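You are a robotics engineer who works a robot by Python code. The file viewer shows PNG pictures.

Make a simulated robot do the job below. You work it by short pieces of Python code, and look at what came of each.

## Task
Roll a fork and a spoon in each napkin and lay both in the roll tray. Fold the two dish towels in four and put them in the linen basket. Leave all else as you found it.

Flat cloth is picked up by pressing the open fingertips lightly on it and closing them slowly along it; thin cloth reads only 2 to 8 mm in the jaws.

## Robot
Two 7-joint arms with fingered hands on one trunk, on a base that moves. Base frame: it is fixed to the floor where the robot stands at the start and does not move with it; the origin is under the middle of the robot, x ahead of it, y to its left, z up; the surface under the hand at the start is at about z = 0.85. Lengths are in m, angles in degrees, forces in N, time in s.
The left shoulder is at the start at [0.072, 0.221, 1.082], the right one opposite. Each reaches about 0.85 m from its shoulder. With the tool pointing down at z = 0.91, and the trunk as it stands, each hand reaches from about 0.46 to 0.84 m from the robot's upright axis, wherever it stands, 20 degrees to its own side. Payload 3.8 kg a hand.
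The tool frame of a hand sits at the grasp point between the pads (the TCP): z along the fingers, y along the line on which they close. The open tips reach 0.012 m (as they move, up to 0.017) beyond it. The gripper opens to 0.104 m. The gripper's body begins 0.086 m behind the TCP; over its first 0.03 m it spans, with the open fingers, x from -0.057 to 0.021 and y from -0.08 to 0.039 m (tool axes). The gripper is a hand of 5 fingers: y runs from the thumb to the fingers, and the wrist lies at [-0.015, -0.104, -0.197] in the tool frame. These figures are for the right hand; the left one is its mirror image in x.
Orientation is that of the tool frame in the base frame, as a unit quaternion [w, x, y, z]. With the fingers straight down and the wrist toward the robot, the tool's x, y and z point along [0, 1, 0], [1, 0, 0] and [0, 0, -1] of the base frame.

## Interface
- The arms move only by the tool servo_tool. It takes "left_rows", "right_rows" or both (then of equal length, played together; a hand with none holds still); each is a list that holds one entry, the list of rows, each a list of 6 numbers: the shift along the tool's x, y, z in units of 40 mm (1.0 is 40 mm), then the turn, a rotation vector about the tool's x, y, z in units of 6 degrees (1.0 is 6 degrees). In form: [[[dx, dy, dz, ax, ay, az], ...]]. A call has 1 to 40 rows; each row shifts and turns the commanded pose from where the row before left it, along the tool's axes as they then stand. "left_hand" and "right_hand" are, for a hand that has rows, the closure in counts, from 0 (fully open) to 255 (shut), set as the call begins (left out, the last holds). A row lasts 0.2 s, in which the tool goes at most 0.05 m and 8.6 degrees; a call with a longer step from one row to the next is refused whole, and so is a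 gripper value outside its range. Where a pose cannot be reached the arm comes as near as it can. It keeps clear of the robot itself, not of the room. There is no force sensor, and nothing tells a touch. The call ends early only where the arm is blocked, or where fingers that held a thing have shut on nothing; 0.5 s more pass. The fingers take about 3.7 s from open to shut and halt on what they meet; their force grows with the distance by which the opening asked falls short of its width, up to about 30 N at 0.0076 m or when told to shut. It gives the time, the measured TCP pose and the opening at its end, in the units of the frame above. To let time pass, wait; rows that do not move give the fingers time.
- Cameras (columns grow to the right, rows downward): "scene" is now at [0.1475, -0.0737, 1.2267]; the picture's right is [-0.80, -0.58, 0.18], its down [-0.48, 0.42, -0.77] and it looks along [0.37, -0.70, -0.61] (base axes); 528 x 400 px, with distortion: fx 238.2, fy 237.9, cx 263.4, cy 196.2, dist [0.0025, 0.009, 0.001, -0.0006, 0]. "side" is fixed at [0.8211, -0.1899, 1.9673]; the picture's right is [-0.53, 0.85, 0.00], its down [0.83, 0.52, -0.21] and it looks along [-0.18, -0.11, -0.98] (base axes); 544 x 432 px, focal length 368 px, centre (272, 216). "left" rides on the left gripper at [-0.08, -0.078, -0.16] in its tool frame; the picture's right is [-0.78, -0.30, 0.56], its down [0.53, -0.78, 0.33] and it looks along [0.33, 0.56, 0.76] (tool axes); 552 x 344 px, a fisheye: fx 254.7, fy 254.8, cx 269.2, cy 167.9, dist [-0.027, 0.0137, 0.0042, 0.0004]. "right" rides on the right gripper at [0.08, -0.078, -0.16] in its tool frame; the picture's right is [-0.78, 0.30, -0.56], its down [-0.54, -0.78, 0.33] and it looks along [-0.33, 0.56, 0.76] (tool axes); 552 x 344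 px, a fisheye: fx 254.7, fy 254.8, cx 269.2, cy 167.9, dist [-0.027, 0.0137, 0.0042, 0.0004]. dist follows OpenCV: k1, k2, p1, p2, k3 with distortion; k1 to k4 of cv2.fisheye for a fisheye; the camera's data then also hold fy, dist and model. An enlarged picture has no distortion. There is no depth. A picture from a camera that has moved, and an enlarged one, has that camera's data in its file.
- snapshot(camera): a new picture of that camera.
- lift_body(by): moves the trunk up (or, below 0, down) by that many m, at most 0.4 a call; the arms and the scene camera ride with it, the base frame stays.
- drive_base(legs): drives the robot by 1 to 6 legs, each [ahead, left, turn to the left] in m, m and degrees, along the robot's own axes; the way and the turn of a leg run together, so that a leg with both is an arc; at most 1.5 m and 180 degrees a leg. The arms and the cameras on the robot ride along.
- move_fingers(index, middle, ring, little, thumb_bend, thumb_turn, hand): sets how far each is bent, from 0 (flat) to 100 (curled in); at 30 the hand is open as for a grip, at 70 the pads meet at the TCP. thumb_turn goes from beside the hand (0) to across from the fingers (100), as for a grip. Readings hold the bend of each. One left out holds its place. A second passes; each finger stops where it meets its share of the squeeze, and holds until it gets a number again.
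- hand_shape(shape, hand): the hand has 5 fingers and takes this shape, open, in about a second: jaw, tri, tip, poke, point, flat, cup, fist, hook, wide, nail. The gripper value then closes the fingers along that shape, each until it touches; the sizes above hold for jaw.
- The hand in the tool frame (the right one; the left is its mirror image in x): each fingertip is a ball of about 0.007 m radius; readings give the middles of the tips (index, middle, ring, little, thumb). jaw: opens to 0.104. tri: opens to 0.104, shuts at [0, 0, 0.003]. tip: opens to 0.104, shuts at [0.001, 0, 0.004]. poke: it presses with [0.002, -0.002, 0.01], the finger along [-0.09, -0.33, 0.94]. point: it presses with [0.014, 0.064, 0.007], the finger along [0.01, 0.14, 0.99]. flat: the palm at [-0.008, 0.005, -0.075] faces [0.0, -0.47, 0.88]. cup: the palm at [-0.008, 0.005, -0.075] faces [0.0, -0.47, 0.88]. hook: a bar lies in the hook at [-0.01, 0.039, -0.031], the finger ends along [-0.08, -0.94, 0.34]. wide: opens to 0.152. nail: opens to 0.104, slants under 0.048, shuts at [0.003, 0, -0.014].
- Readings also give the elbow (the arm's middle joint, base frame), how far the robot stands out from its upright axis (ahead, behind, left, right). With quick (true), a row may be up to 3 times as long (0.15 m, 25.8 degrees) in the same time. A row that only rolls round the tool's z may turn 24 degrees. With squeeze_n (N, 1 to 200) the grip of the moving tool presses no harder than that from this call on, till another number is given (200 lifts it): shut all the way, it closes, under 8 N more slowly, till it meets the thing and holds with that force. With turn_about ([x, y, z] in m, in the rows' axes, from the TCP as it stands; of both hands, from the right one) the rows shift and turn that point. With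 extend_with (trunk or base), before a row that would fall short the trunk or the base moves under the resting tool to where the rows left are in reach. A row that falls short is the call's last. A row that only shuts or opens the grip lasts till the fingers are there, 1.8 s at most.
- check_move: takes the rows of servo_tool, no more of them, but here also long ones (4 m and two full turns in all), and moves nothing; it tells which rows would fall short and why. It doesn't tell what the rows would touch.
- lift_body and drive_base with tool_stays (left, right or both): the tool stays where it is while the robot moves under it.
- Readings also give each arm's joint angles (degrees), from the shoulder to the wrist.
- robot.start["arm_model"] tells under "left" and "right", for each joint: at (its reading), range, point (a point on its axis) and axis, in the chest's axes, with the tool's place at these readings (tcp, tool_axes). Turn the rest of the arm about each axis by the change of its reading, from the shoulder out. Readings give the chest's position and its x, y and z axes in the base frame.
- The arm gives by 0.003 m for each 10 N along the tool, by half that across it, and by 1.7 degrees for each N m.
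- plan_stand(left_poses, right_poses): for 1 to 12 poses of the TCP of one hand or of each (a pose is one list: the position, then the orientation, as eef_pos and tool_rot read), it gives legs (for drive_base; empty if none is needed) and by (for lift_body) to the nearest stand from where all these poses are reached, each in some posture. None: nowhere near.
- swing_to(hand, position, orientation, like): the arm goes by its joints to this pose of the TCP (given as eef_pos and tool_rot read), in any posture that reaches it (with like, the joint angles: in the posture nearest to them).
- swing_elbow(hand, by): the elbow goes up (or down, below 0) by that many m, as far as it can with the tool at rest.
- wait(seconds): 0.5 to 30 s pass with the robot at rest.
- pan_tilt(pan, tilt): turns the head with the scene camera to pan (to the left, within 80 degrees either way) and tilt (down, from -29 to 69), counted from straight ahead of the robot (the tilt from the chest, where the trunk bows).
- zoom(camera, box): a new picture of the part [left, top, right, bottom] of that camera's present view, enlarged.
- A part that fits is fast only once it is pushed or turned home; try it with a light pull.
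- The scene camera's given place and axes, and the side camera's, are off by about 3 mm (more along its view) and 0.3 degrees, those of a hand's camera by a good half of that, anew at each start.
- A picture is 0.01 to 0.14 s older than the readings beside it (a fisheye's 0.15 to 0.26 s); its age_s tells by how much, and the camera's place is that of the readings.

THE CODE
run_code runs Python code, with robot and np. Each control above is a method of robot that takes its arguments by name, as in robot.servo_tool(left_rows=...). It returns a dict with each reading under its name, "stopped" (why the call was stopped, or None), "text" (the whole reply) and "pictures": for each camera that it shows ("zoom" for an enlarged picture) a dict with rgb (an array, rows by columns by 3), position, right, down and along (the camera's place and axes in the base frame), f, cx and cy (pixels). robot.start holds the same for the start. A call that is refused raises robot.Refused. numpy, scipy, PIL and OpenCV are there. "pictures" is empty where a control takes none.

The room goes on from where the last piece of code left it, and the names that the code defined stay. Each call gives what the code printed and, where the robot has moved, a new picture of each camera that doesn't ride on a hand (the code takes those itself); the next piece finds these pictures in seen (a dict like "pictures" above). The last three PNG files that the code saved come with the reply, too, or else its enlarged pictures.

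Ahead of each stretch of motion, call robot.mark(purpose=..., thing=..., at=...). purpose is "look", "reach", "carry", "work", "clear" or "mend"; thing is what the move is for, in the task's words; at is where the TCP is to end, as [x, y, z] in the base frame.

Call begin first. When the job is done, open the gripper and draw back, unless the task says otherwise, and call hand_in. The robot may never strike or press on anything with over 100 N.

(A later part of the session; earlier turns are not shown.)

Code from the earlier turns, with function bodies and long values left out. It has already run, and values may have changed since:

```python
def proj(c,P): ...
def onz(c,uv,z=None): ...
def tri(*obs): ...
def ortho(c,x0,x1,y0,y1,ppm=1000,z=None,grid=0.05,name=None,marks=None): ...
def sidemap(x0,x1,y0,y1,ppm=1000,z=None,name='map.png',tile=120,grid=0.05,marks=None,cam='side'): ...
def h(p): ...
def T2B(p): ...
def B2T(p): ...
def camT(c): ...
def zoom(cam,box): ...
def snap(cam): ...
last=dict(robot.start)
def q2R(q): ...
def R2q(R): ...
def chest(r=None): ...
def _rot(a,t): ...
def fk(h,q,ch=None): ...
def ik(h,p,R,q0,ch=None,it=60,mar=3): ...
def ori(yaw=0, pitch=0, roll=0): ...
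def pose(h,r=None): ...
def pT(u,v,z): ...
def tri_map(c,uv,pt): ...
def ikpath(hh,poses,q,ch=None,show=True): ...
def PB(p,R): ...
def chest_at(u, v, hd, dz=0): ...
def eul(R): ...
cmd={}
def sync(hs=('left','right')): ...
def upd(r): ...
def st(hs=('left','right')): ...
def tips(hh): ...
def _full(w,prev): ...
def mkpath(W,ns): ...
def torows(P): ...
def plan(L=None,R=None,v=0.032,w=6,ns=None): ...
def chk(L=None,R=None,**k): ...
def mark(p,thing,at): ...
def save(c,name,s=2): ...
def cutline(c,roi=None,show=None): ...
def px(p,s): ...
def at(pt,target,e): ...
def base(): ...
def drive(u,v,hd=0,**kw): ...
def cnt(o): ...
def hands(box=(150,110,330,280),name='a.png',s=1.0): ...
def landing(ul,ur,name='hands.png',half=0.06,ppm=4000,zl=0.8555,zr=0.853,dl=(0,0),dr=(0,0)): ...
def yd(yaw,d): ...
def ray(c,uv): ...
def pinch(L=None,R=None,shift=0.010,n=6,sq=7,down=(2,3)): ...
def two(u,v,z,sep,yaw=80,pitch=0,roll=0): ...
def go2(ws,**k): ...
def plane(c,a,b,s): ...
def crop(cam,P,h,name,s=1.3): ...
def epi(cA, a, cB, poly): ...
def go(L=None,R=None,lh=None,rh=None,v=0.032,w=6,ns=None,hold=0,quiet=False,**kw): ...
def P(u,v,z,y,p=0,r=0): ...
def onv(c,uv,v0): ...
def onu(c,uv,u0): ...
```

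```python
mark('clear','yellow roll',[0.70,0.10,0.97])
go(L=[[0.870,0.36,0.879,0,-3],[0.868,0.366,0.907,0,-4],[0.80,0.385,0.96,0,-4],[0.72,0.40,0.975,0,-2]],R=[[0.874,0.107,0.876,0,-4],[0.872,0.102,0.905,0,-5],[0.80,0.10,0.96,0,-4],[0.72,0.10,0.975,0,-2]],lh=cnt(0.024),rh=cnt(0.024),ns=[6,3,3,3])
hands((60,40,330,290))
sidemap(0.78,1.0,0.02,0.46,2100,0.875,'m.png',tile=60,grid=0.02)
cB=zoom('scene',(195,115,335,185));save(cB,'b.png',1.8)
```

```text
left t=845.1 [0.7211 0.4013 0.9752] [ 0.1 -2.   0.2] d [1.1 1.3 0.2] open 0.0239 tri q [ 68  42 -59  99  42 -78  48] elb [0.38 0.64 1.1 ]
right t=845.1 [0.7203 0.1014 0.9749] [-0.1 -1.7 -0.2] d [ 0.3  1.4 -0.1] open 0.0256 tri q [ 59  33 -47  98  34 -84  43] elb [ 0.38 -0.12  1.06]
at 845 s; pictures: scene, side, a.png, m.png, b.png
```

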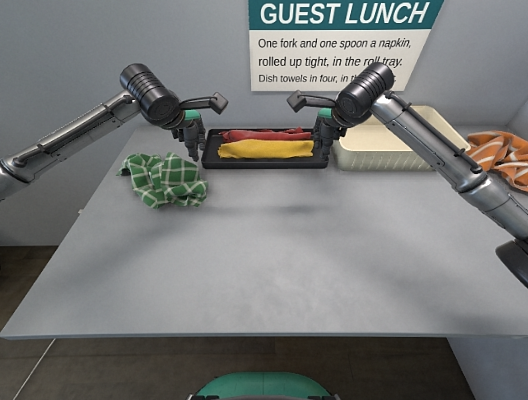

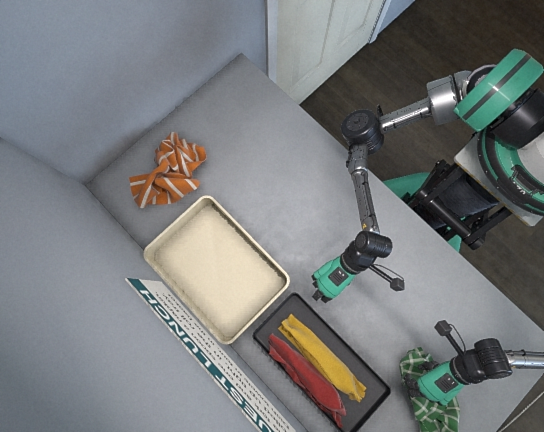

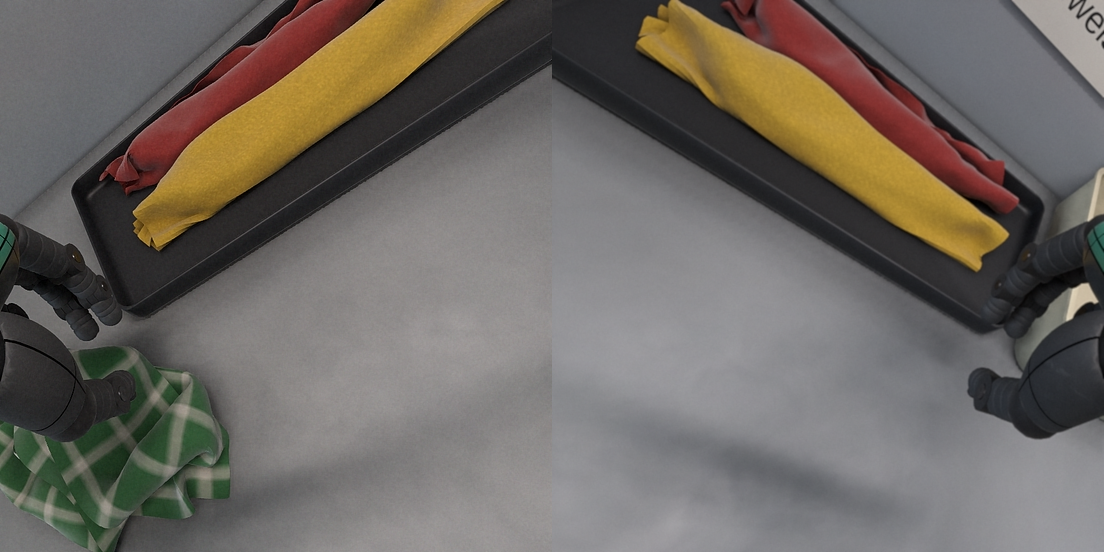

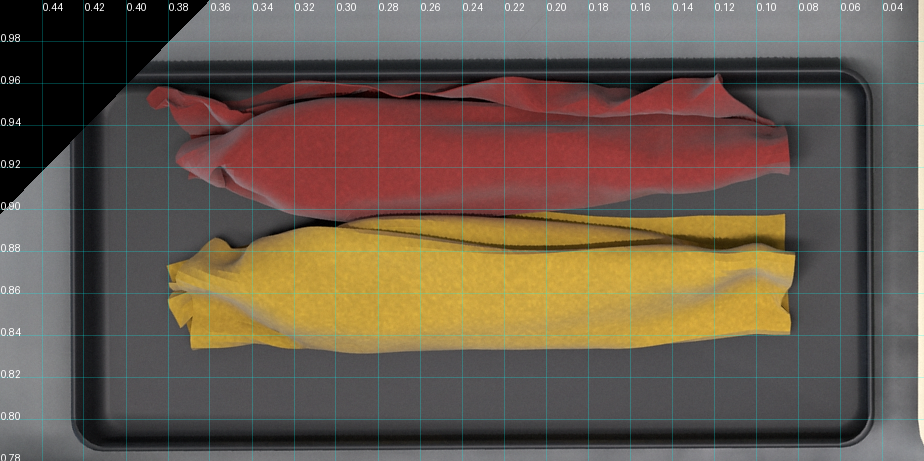

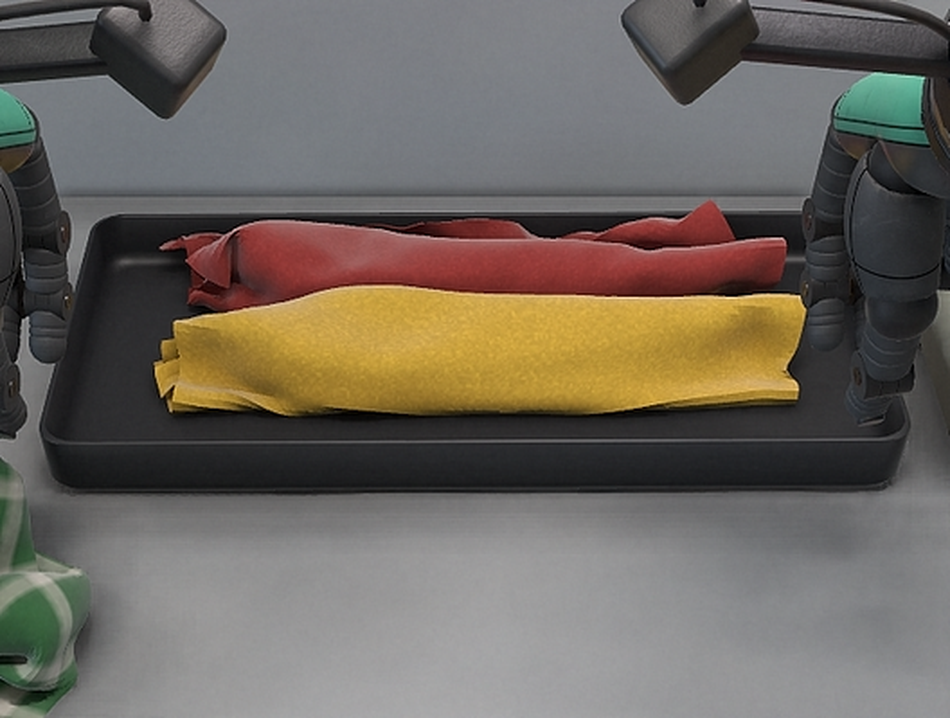

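```python
st()
import inspect
sidemap(0.3,1.05,-0.68,0.68,900,0.857,'map.png')
```

```text
left t=845.1 [0.7211 0.4013 0.9752] [ 0.1 -2.   0.2] d [1.1 1.3 0.2] open 0.0239 tri q [ 68  42 -59  99  42 -78  48] elb [0.38 0.64 1.1 ]
right t=845.1 [0.7203 0.1014 0.9749] [-0.1 -1.7 -0.2] d [ 0.3  1.4 -0.1] open 0.0256 tri q [ 59  33 -47  98  34 -84  43] elb [ 0.38 -0.12  1.06]
at 845 s; pictures: map.png
```

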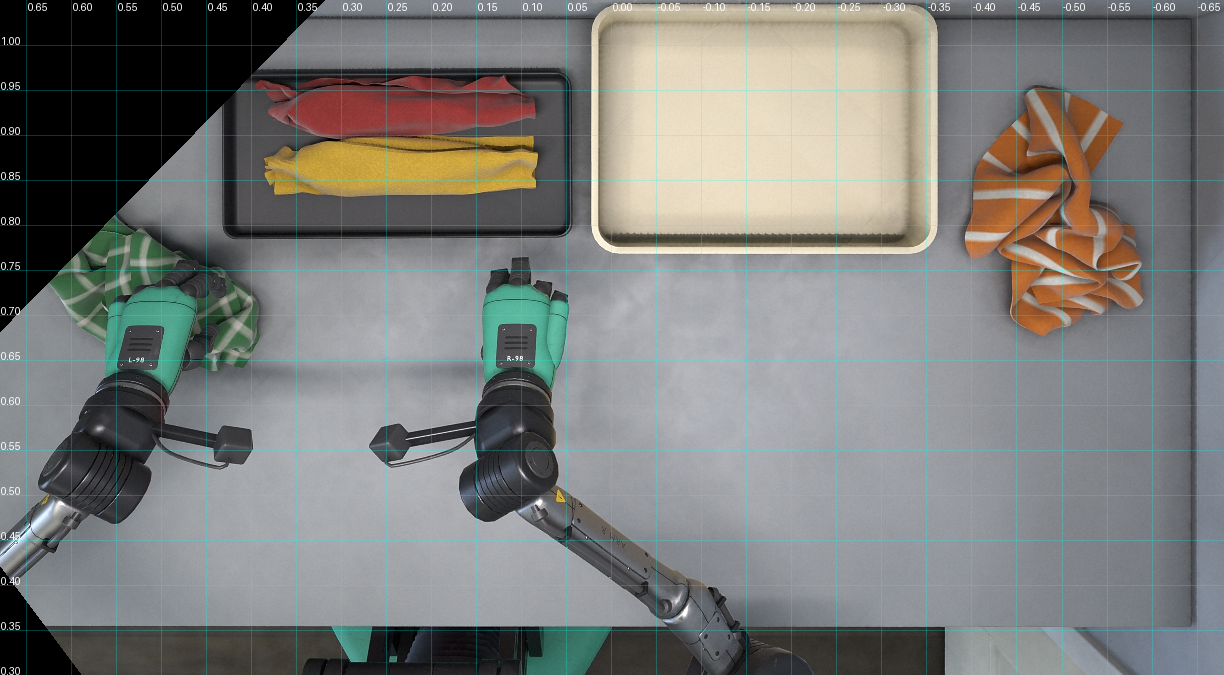

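```python
cs=snap('scene');save(cs,'a.png',2)
cl=snap('left');save(cl,'b.png',2)
cr=snap('right');save(cr,'c.png',2)
```

```text
at 845 s; pictures: a.png, b.png, c.png
```

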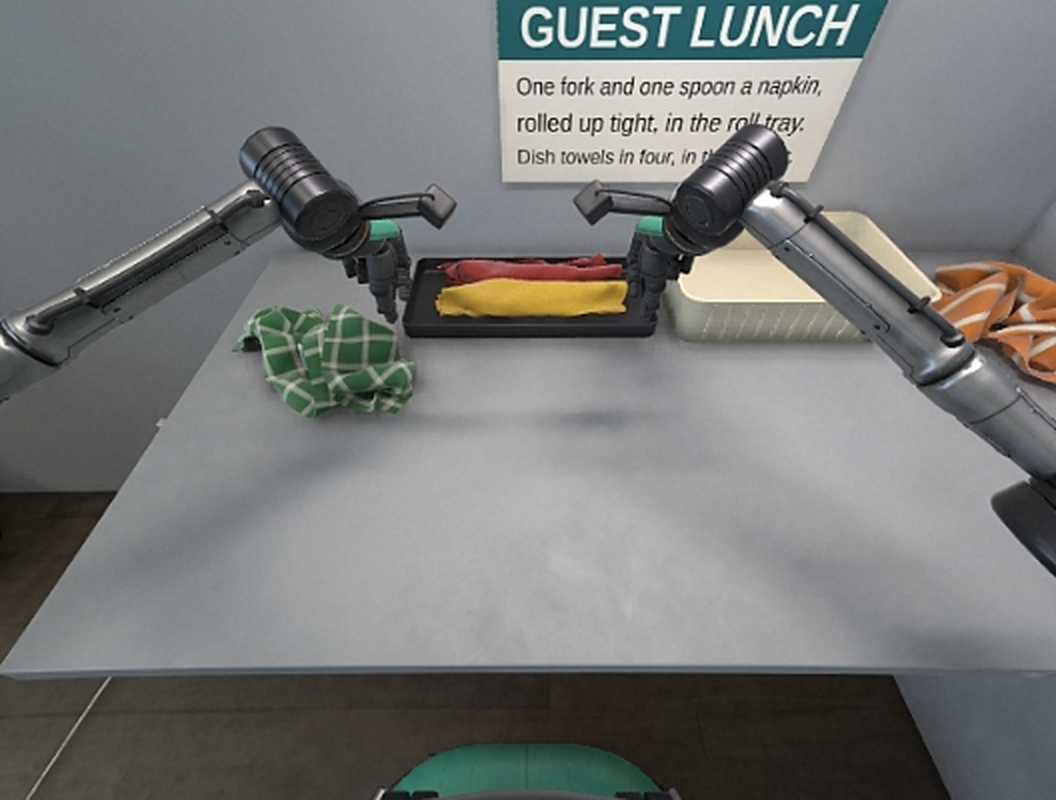

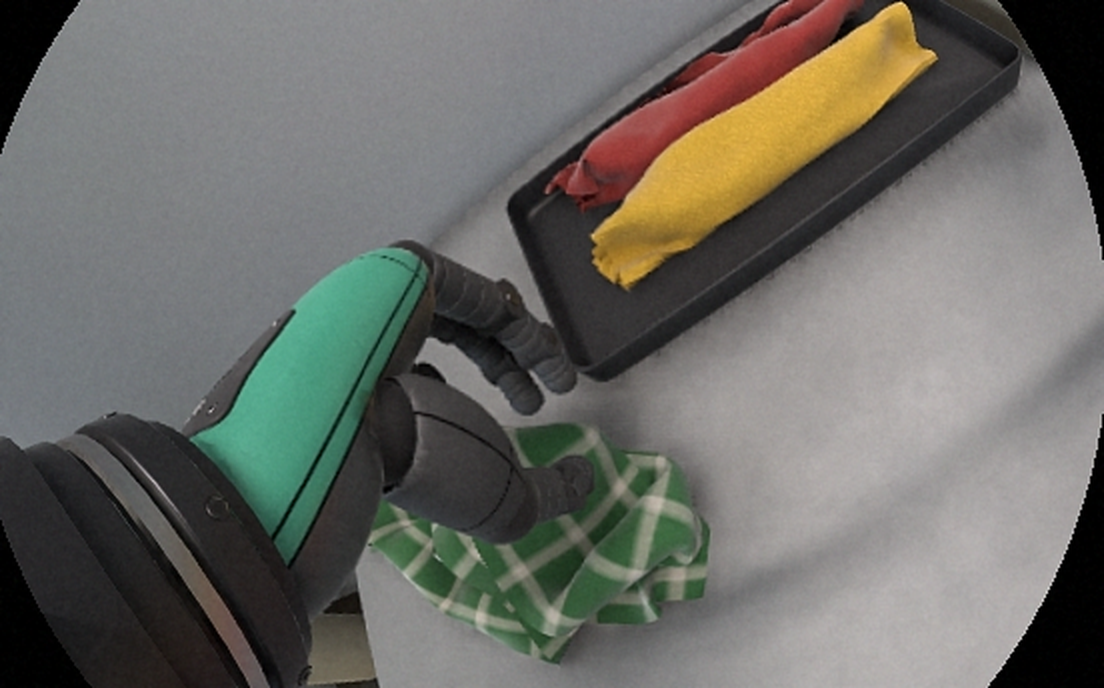

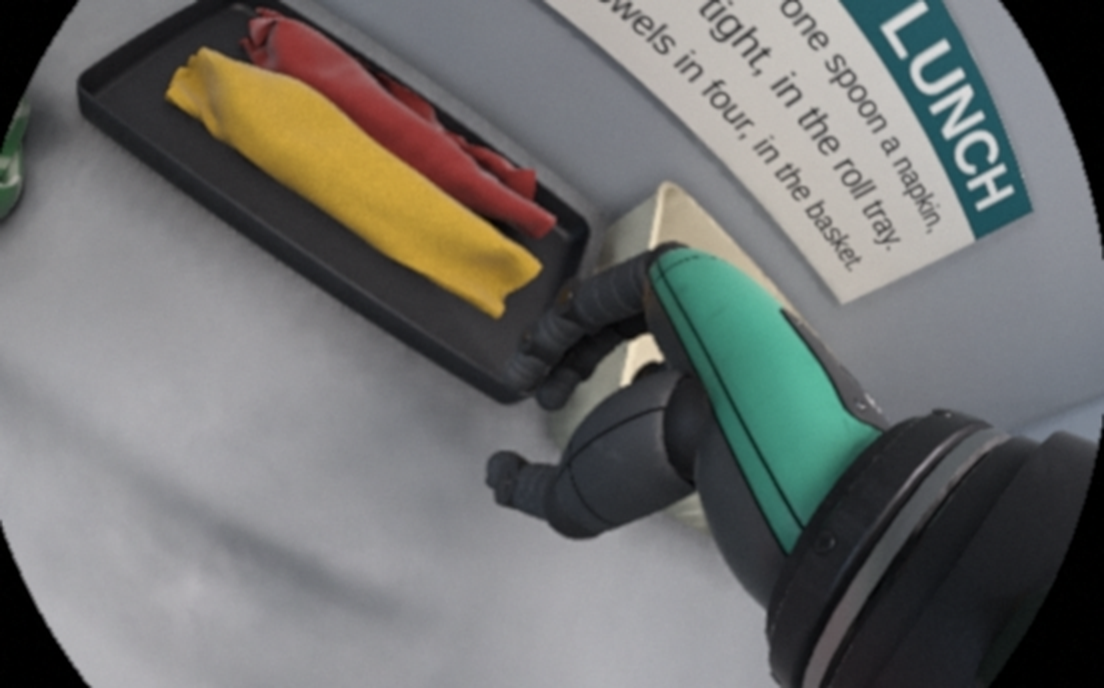

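```python
zs=zoom('scene',[108,135,218,218]);save(zs,'a.png',2.2)
zl=zoom('left',[175,195,375,340]);save(zl,'b.png',2.2)
sidemap(0.58,0.86,0.35,0.67,3500,0.865,'c.png',tile=80)
print(zs['rgb'].shape,zl['rgb'].shape)
```

```text
(399, 528, 3) (552, 552, 3)
at 845 s; pictures: a.png, b.png, c.png
```

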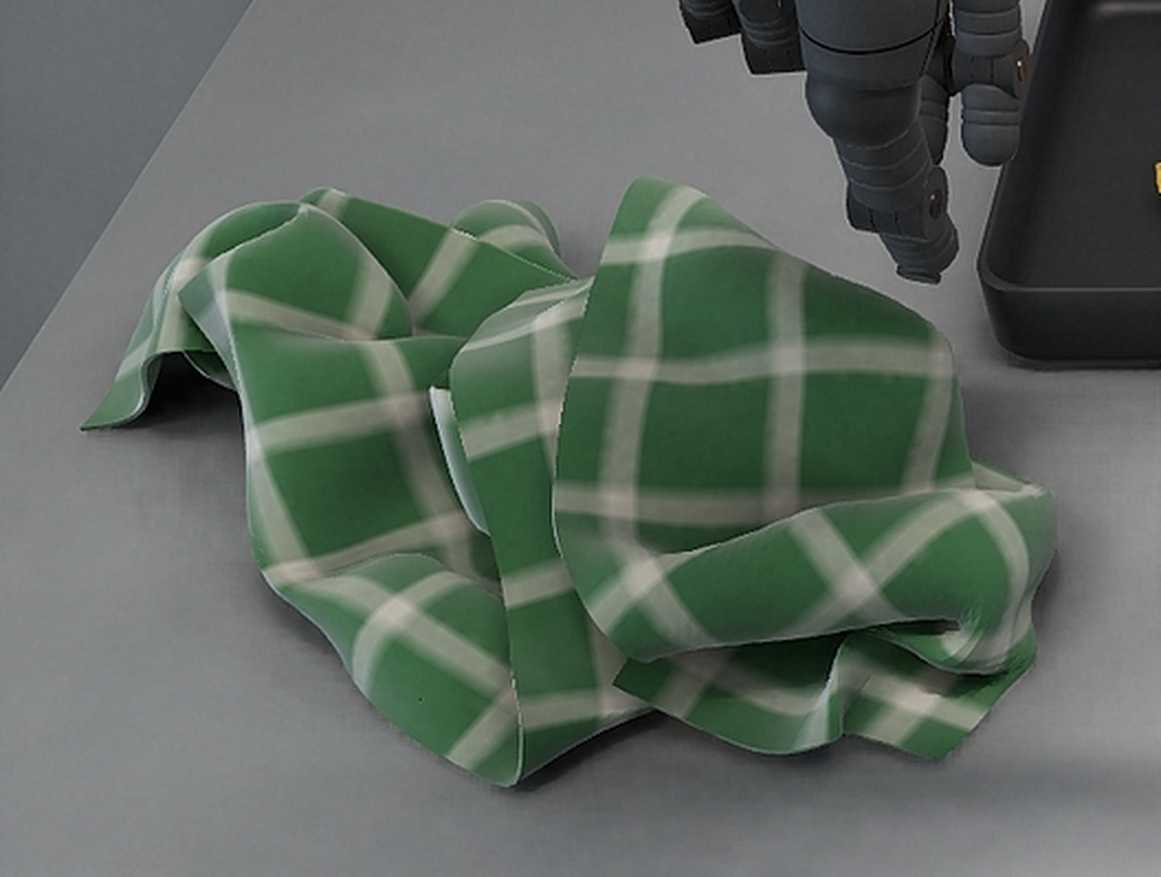

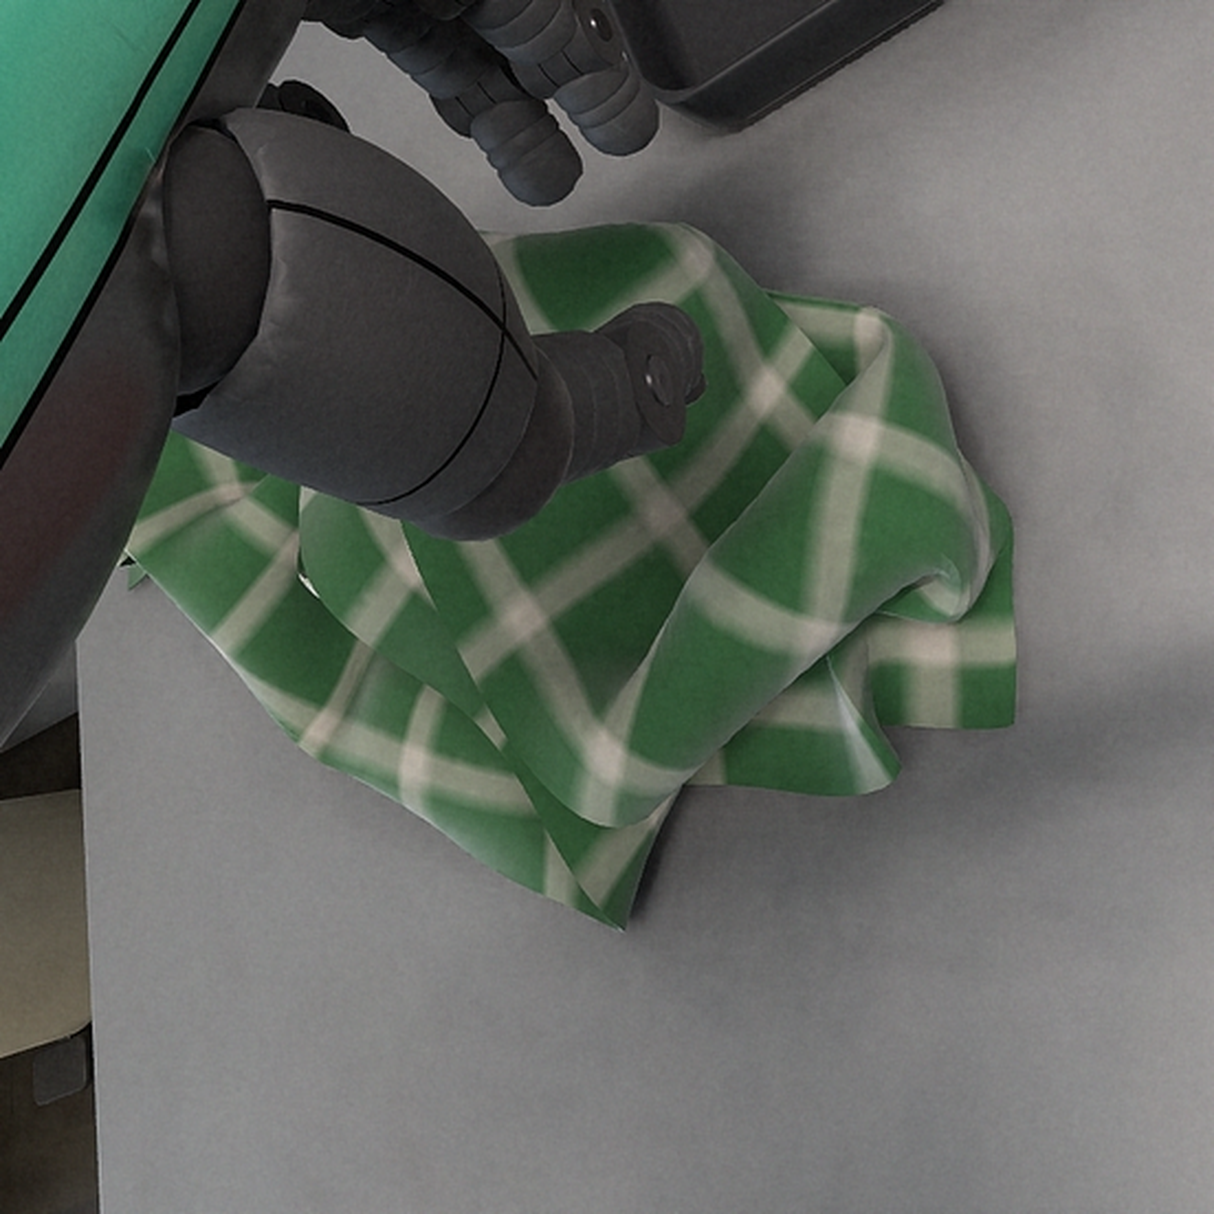

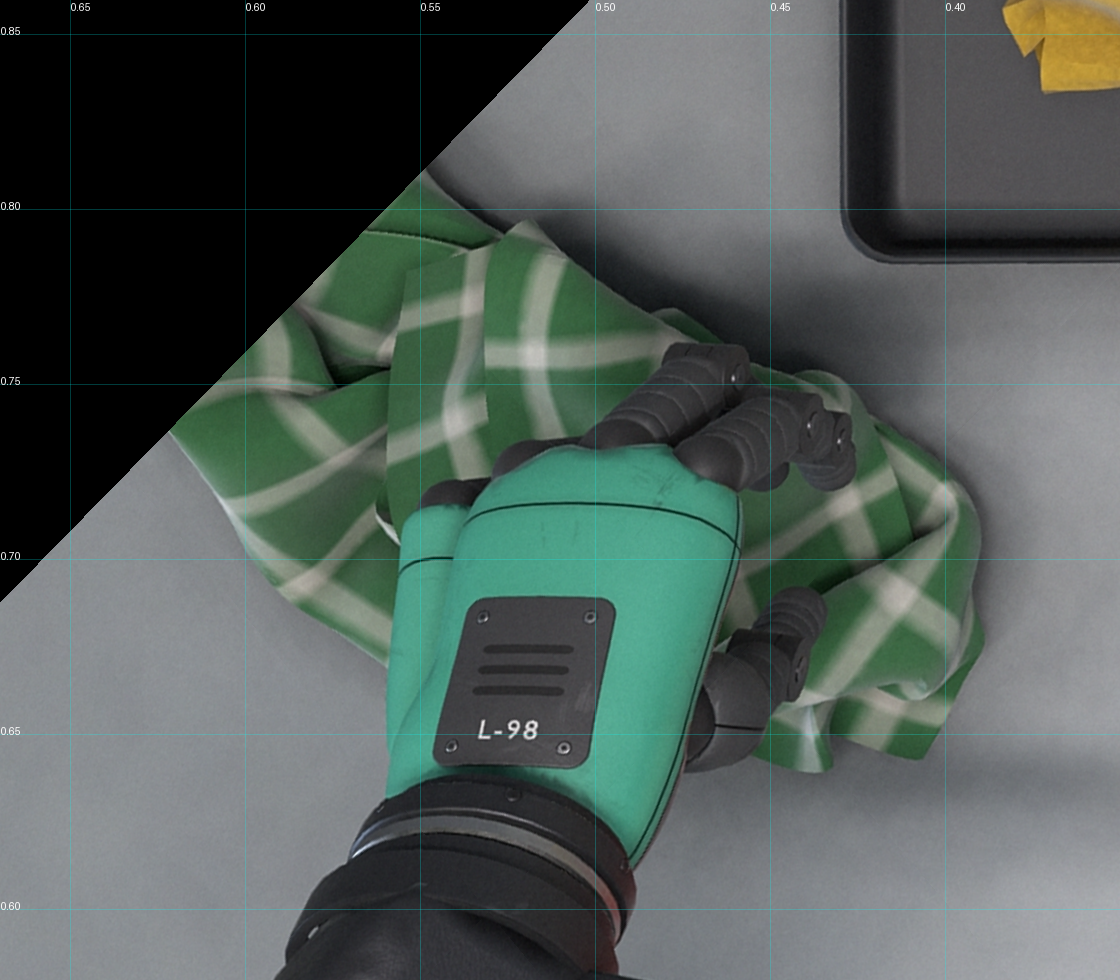

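```python
S=2.2
for n,a,b in [('A tip',(943,758),(1014,723)),('ridge',(835,738),(897,775)),('cross1',(905,700),(935,642)),('roll curl',(968,640),(950,595)),('roll cross',(855,590),(822,637)),('roll cross2',(975,505),(855,435)),('cross L',(640,580),(605,757)),('near tip',(515,785),(625,930)),('B tip',(82,430),(130,590)),('mid cross',(785,510),(668,527)),('c3',(790,360),(640,400))]:
    print(n,tri((zs,px(a,S)),(zl,px(b,S))))
print(onz(zs,px((82,430),S),0.856))
z2=zoom('scene',[112,148,148,182]);save(z2,'a.png',2)
z3=zoom('scene',[165,175,215,213]);save(z3,'b.png',2)
```

```text
A tip (array([0.64444107, 0.40762803, 0.85564259]), array([0.0012, 0.0012]))
ridge (array([0.64299452, 0.43133288, 0.86478364]), array([0.0013, 0.0013]))
cross1 (array([0.66222165, 0.41808847, 0.85627235]), array([0.0032, 0.0032]))
roll curl (array([0.66717127, 0.4027043 , 0.87345624]), array([0.0005, 0.0005]))
roll cross (array([0.66714449, 0.4252291 , 0.89075294]), array([0.0016, 0.0016]))
roll cross2 (array([0.69789981, 0.40280338, 0.88933985]), array([0.0009, 0.0009]))
cross L (array([0.66164605, 0.47309395, 0.900167  ]), array([0.0009, 0.0009]))
near tip (array([0.63402194, 0.50766362, 0.85799943]), array([0.0014, 0.0014]))
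B tip (array([0.76238192, 0.66552884, 0.85534665]), array([0.0013, 0.0013]))
mid cross (array([0.69831225, 0.45067199, 0.88731362]), array([0.0007, 0.0007]))
c3 (array([0.7160725 , 0.43920424, 0.9177675 ]), array([0.0073, 0.0073]))
[0.7631442  0.66654723 0.856     ]
at 845 s; pictures: a.png, b.png
```

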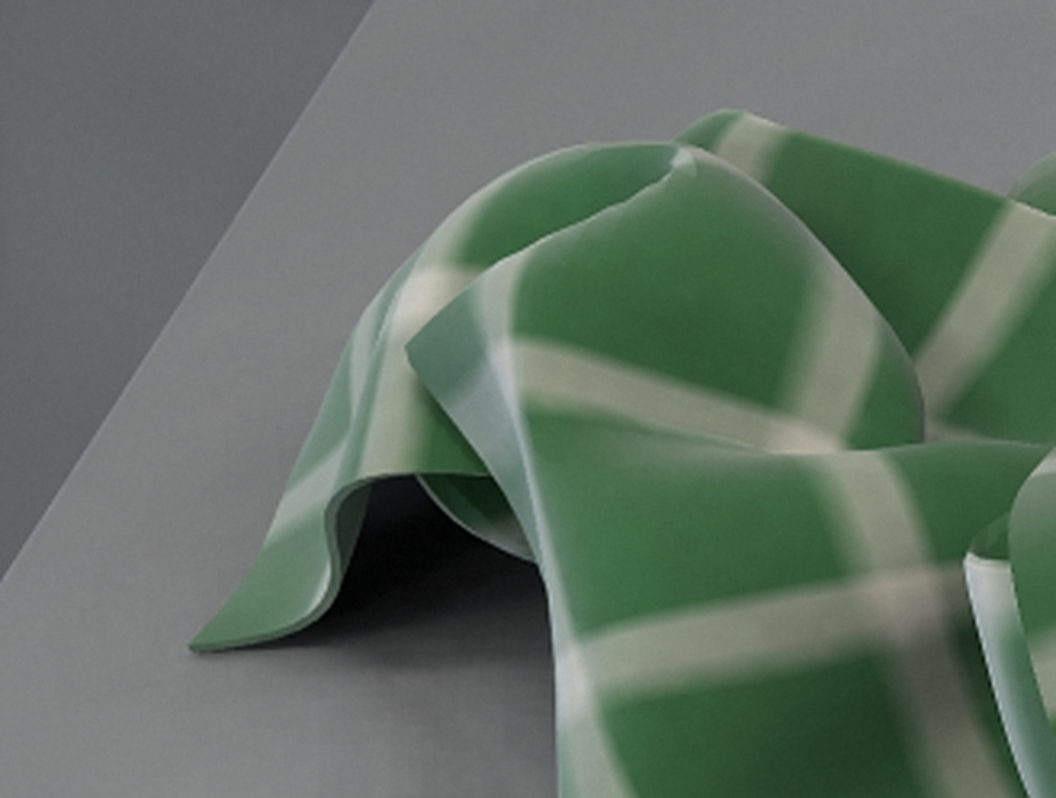

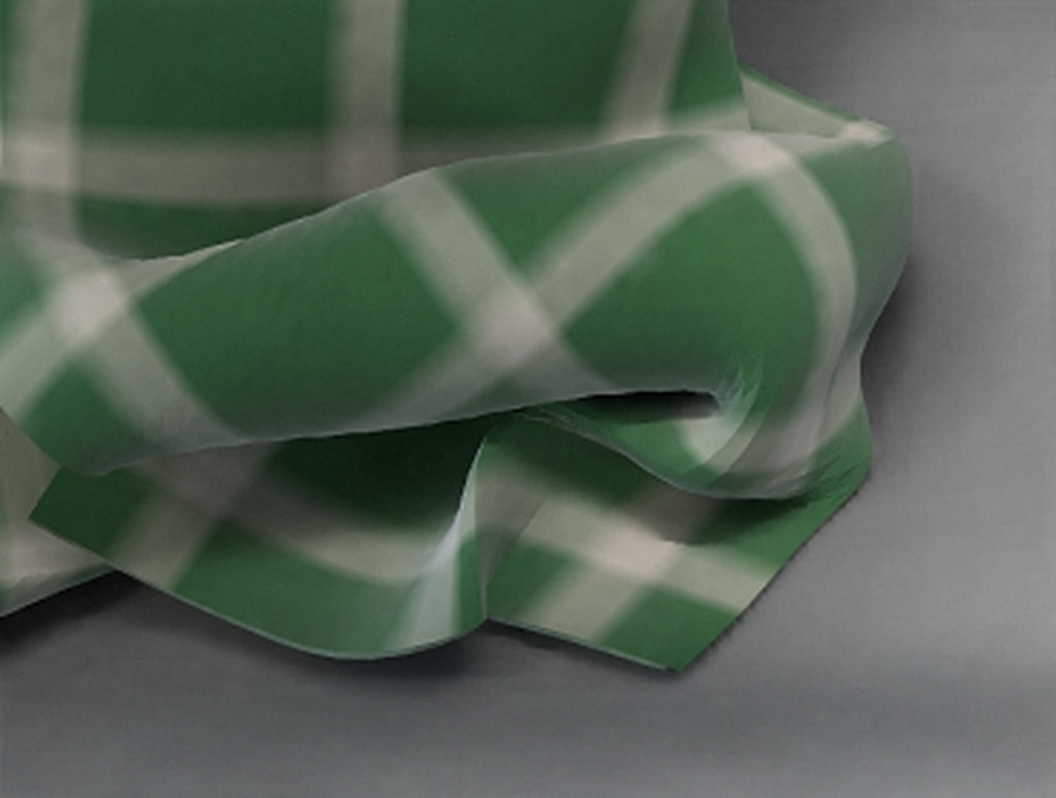

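```python
print([onz(cs,px(p,2),0.855).round(3) for p in [(275,250),(140,460),(2,672)]])
print(ikpath('left',[P(0.775,0.645,0.95,5,-1),P(0.785,0.65,0.865,5,-1)],np.array(last['left_joint angles'])))
mark('reach','green dish towel',(0.785,0.65,0.866))
go(L=[[0.75,0.54,0.975,3,-1.5,0],[0.775,0.648,0.945,5,-1.5,0]],lh=cnt(0.04))
cl=snap('left');save(cl,'a.png',2)
zl2=zoom('left',[215,170,345,300]);save(zl2,'b.png',2)
zs2=zoom('scene',[95,120,165,190]);save(zs2,'c.png',2)
```

```text
[array([1.04 , 0.702, 0.855]), array([0.576, 0.696, 0.855]), array([0.359, 0.691, 0.855])]
[0.775 0.645 0.95 ] err 0.0001 worst 0.0001 [ 66.  54. -52.  72.  59. -60.  18.] elbow [0.34 0.69 1.12]
[0.785 0.65  0.865] err 0.0000 worst 0.0002 [ 61.  49. -54.  62.  58. -50.  15.] elbow [0.35 0.67 1.09]
[(array([ 66.34311619,  54.09278703, -52.33910406,  71.60595734,
        58.68625101, -60.49224002,  18.31160696]), np.float64(5.4774879795071026e-05)), (array([ 61.27383884,  48.94187459, -54.29745864,  61.79121431,
        57.51883148, -49.99586308,  15.43684741]), np.float64(1.0730609559123346e-05))]
left t=847.4 [0.7761 0.6491 0.9448] [ 5.  -1.4  0. ] d [ 1.1  1.1 -0.2] open 0.0386 tri q [ 66  54 -53  71  59 -59  18] elb [0.34 0.69 1.12]
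at 847 s; pictures: scene, side, a.png, b.png, c.png
```

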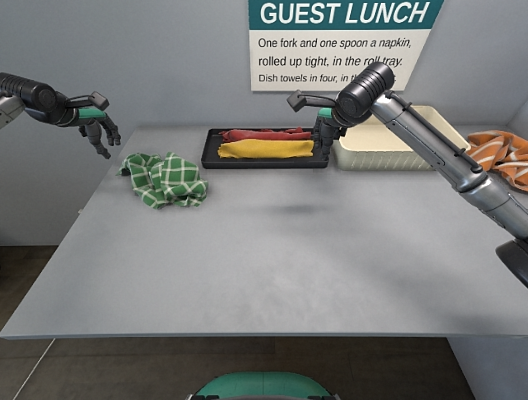

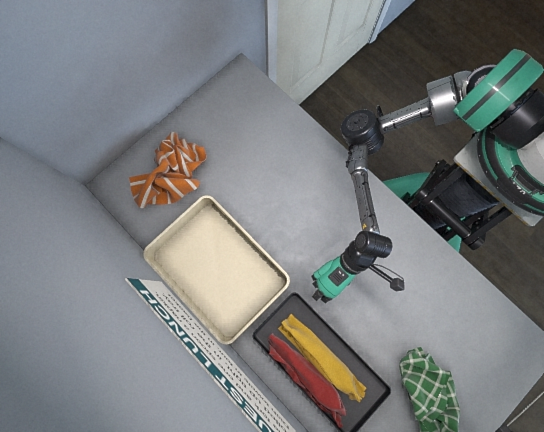

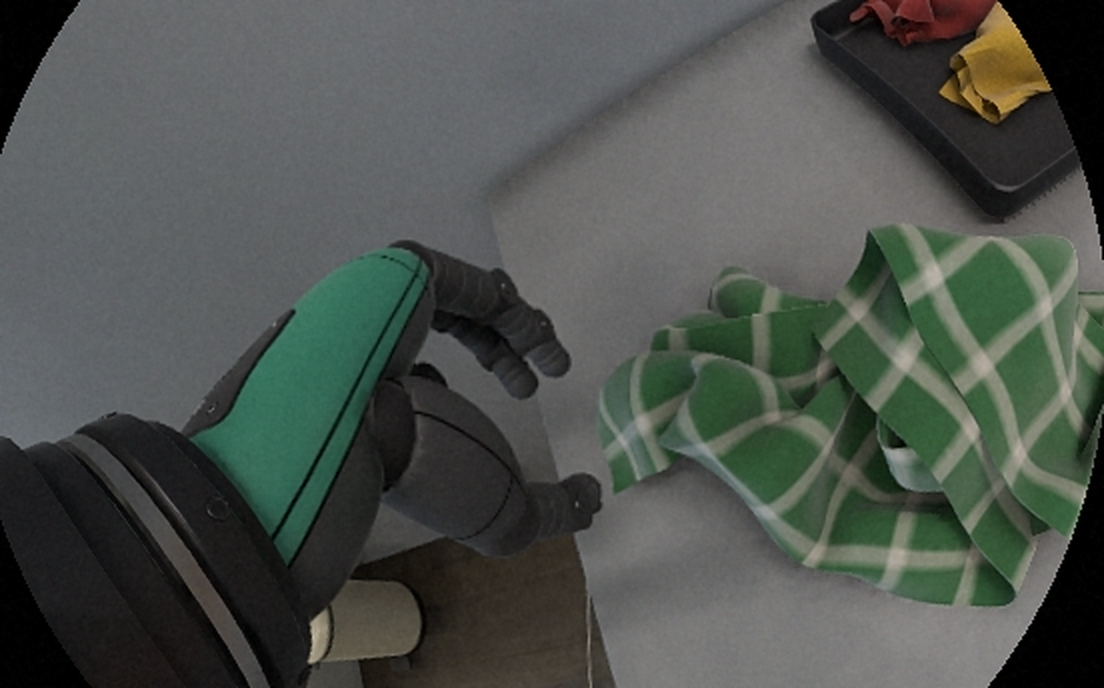

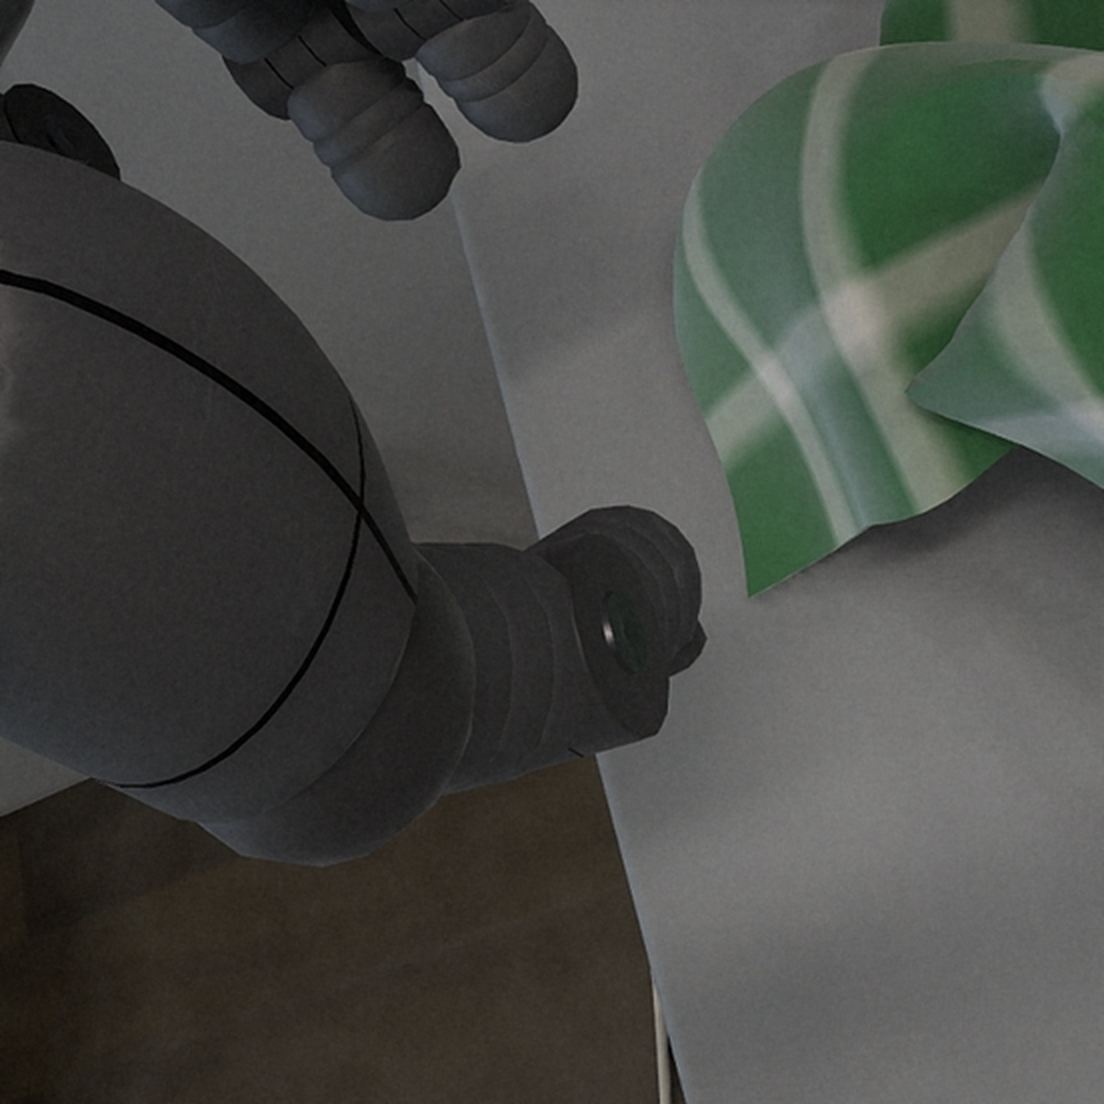

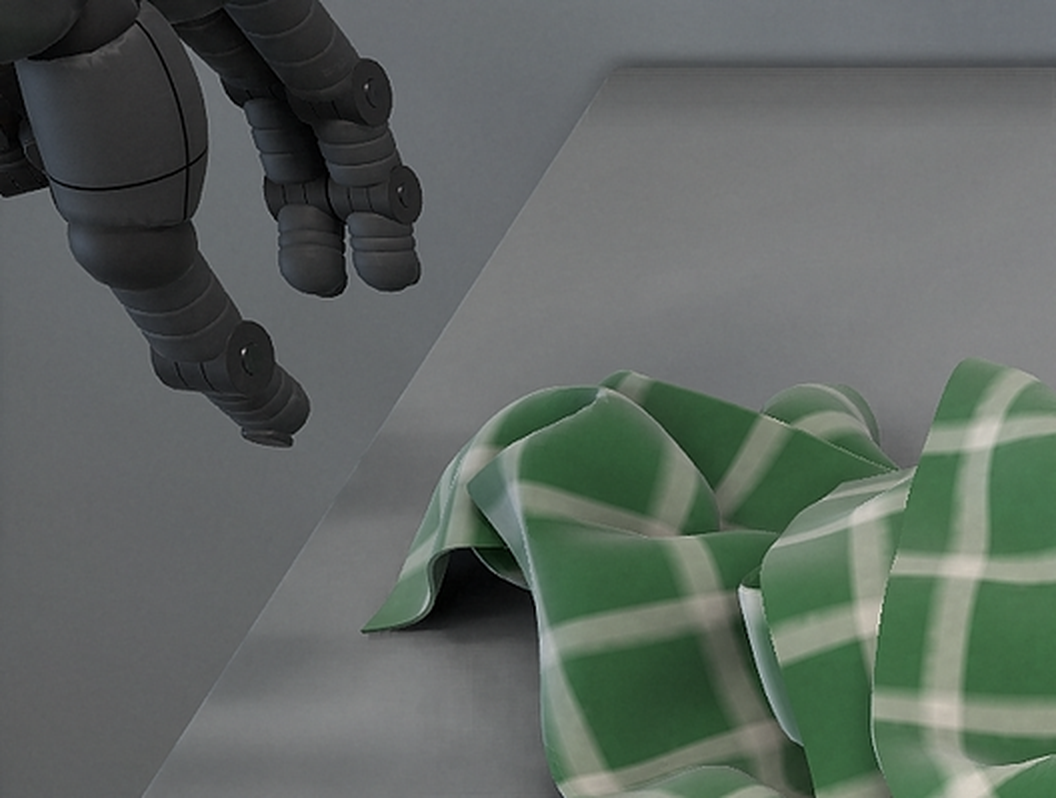

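```python
S=2
for n,a,b in [('tip',(362,631),(750,597)),('cross2',(470,460),(850,310)),('arch',(458,548),(935,510)),('step',(432,560),(868,527)),('fold tip',(467,485),(908,392)),('leftedge',(402,570),(715,445)),('arch r',(500,548),(1010,450))]:
    print(n,tri((zs2,px(a,S)),(zl2,px(b,S))))
landing(1,None,'a.png',half=0.07,ppm=6000,dl=(0.01,0))
print(tips('left'))
```

```text
tip (array([0.76553348, 0.66878421, 0.85410057]), array([0.0002, 0.0002]))
cross2 (array([0.78013758, 0.62755724, 0.89789594]), array([0.0004, 0.0004]))
arch (array([0.75883044, 0.62835308, 0.8872387 ]), array([0.001, 0.001]))
step (array([0.76162099, 0.63876072, 0.88097626]), array([0.0012, 0.0012]))
fold tip (array([0.76822535, 0.62350986, 0.89956708]), array([0.0001, 0.0001]))
leftedge (array([0.78650438, 0.66612781, 0.85626501]), array([0.0003, 0.0003]))
arch r (array([0.76205993, 0.61915636, 0.88477521]), array([0., 0.]))
[[0.80331429 0.64165815 0.94213325]
 [0.80187534 0.66070529 0.94154508]
 [0.76604061 0.67343197 0.9992342 ]
 [0.76314204 0.6850219  1.00689525]
 [0.7482866  0.64651564 0.94152634]]
at 847 s; pictures: a.png
```

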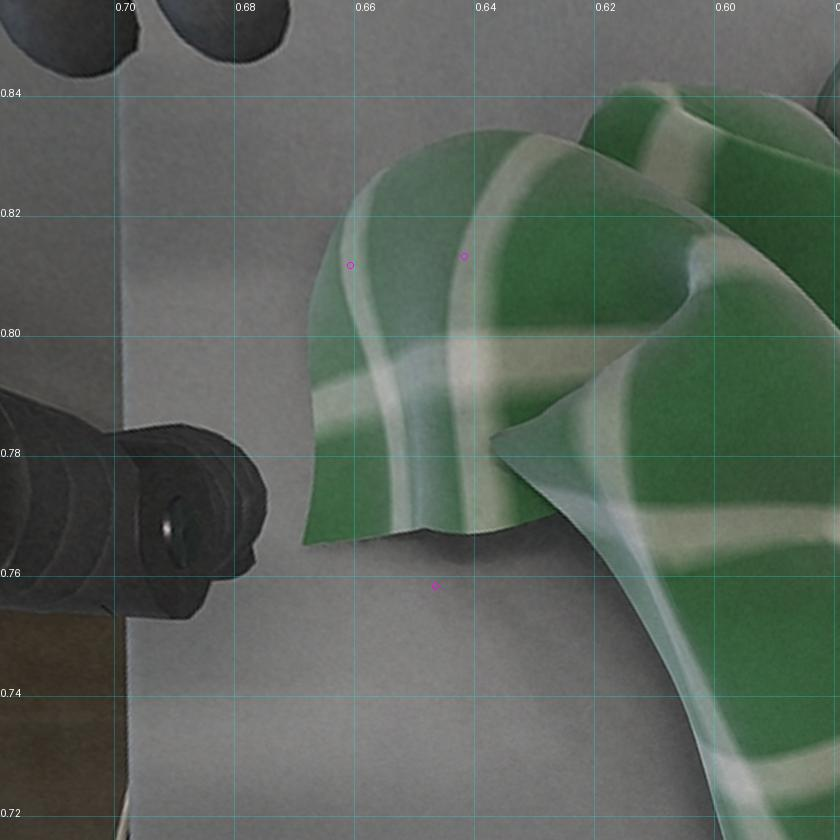

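```python
mark('reach','green dish towel',(0.795,0.655,0.864))
go(L=[[0.793,0.657,0.895,-10,-1.5,0]],lh=cnt(0.031),quiet=True)
go(L=[[0.795,0.655,0.871],[0.795,0.655,0.864]],ns=[3,2])
z=zoom('left',[215,140,345,270]);save(z,'a.png',1.6)
z=zoom('scene',[95,135,155,185]);save(z,'b.png',1.6)
```

```text
left t=849.8 [0.7957 0.6564 0.8675] [-10.1  -1.6  -0.2] d [0.7 1.4 3.5] open 0.0313 tri q [ 64  44 -50  49  74 -50 -17] elb [0.37 0.65 1.09]
at 850 s; pictures: scene, side, a.png, b.png
```

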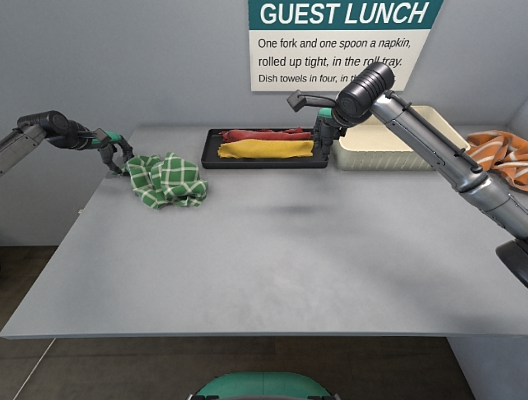

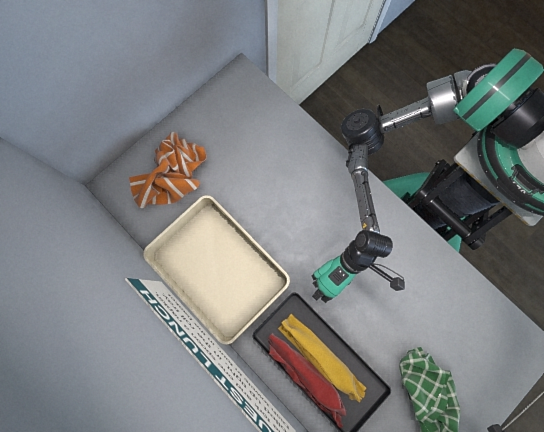

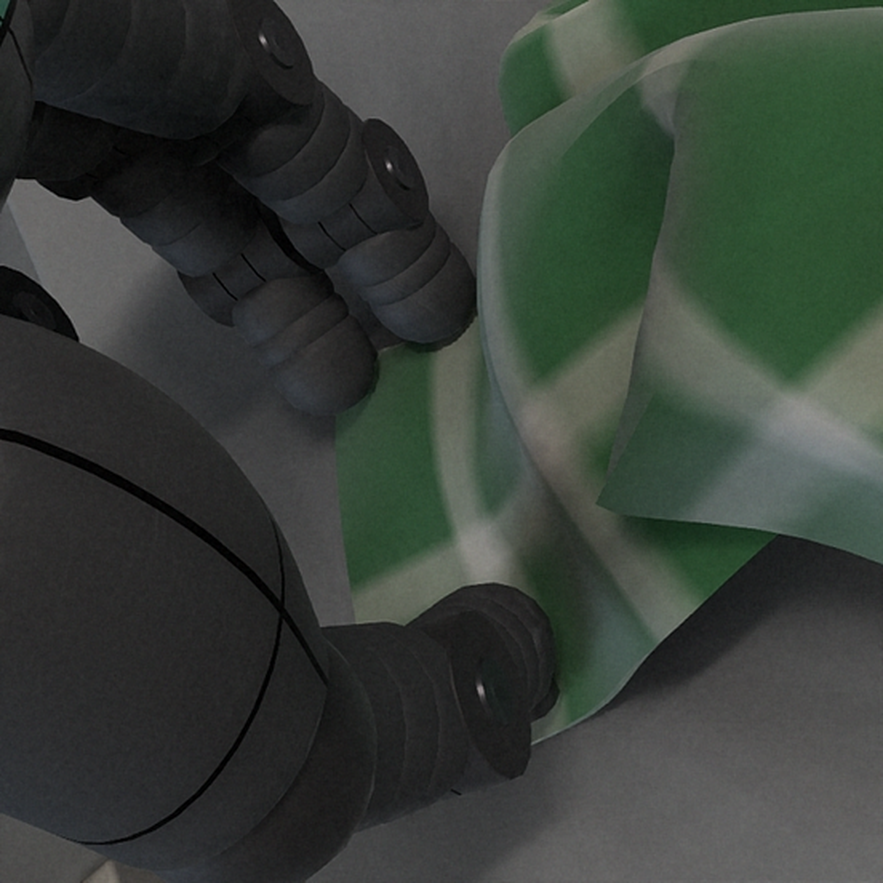

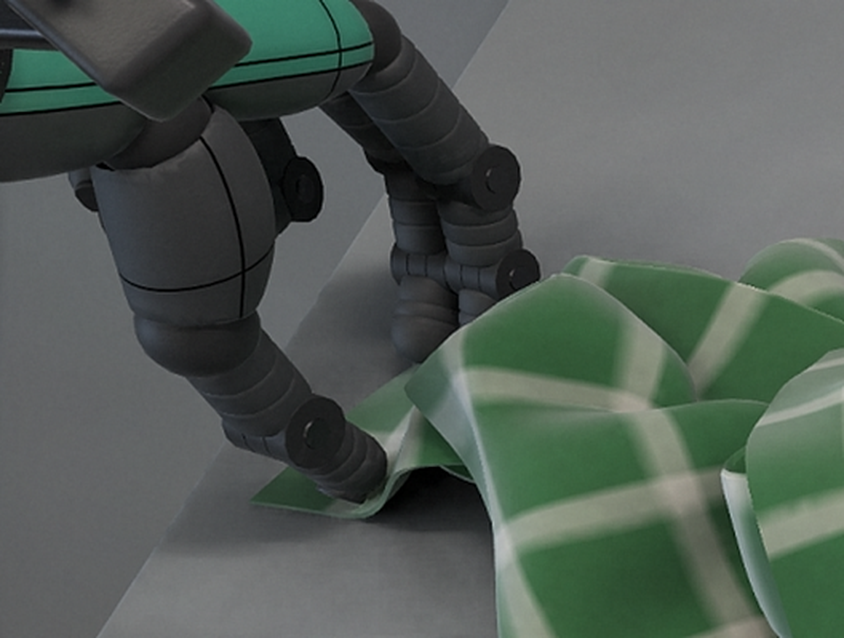

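```python
go(L=[[*(cmd['left'][:2]+yd(-10,0.008))],[]],lh=255,squeeze_n=7,ns=[6,2])
z=zoom('left',[215,140,345,270]);save(z,'a.png',1.6)
z=zoom('scene',[95,135,155,185]);save(z,'b.png',1.6)
```

```text
left t=851.9 [0.8037 0.6543 0.8681] [-10.1  -1.6  -0.2] d [0.8 0.6 4.1] open 0.0 tri q [ 66  42 -50  45  74 -50 -18] elb [0.37 0.64 1.09]
at 852 s; pictures: scene, side, a.png, b.png
```

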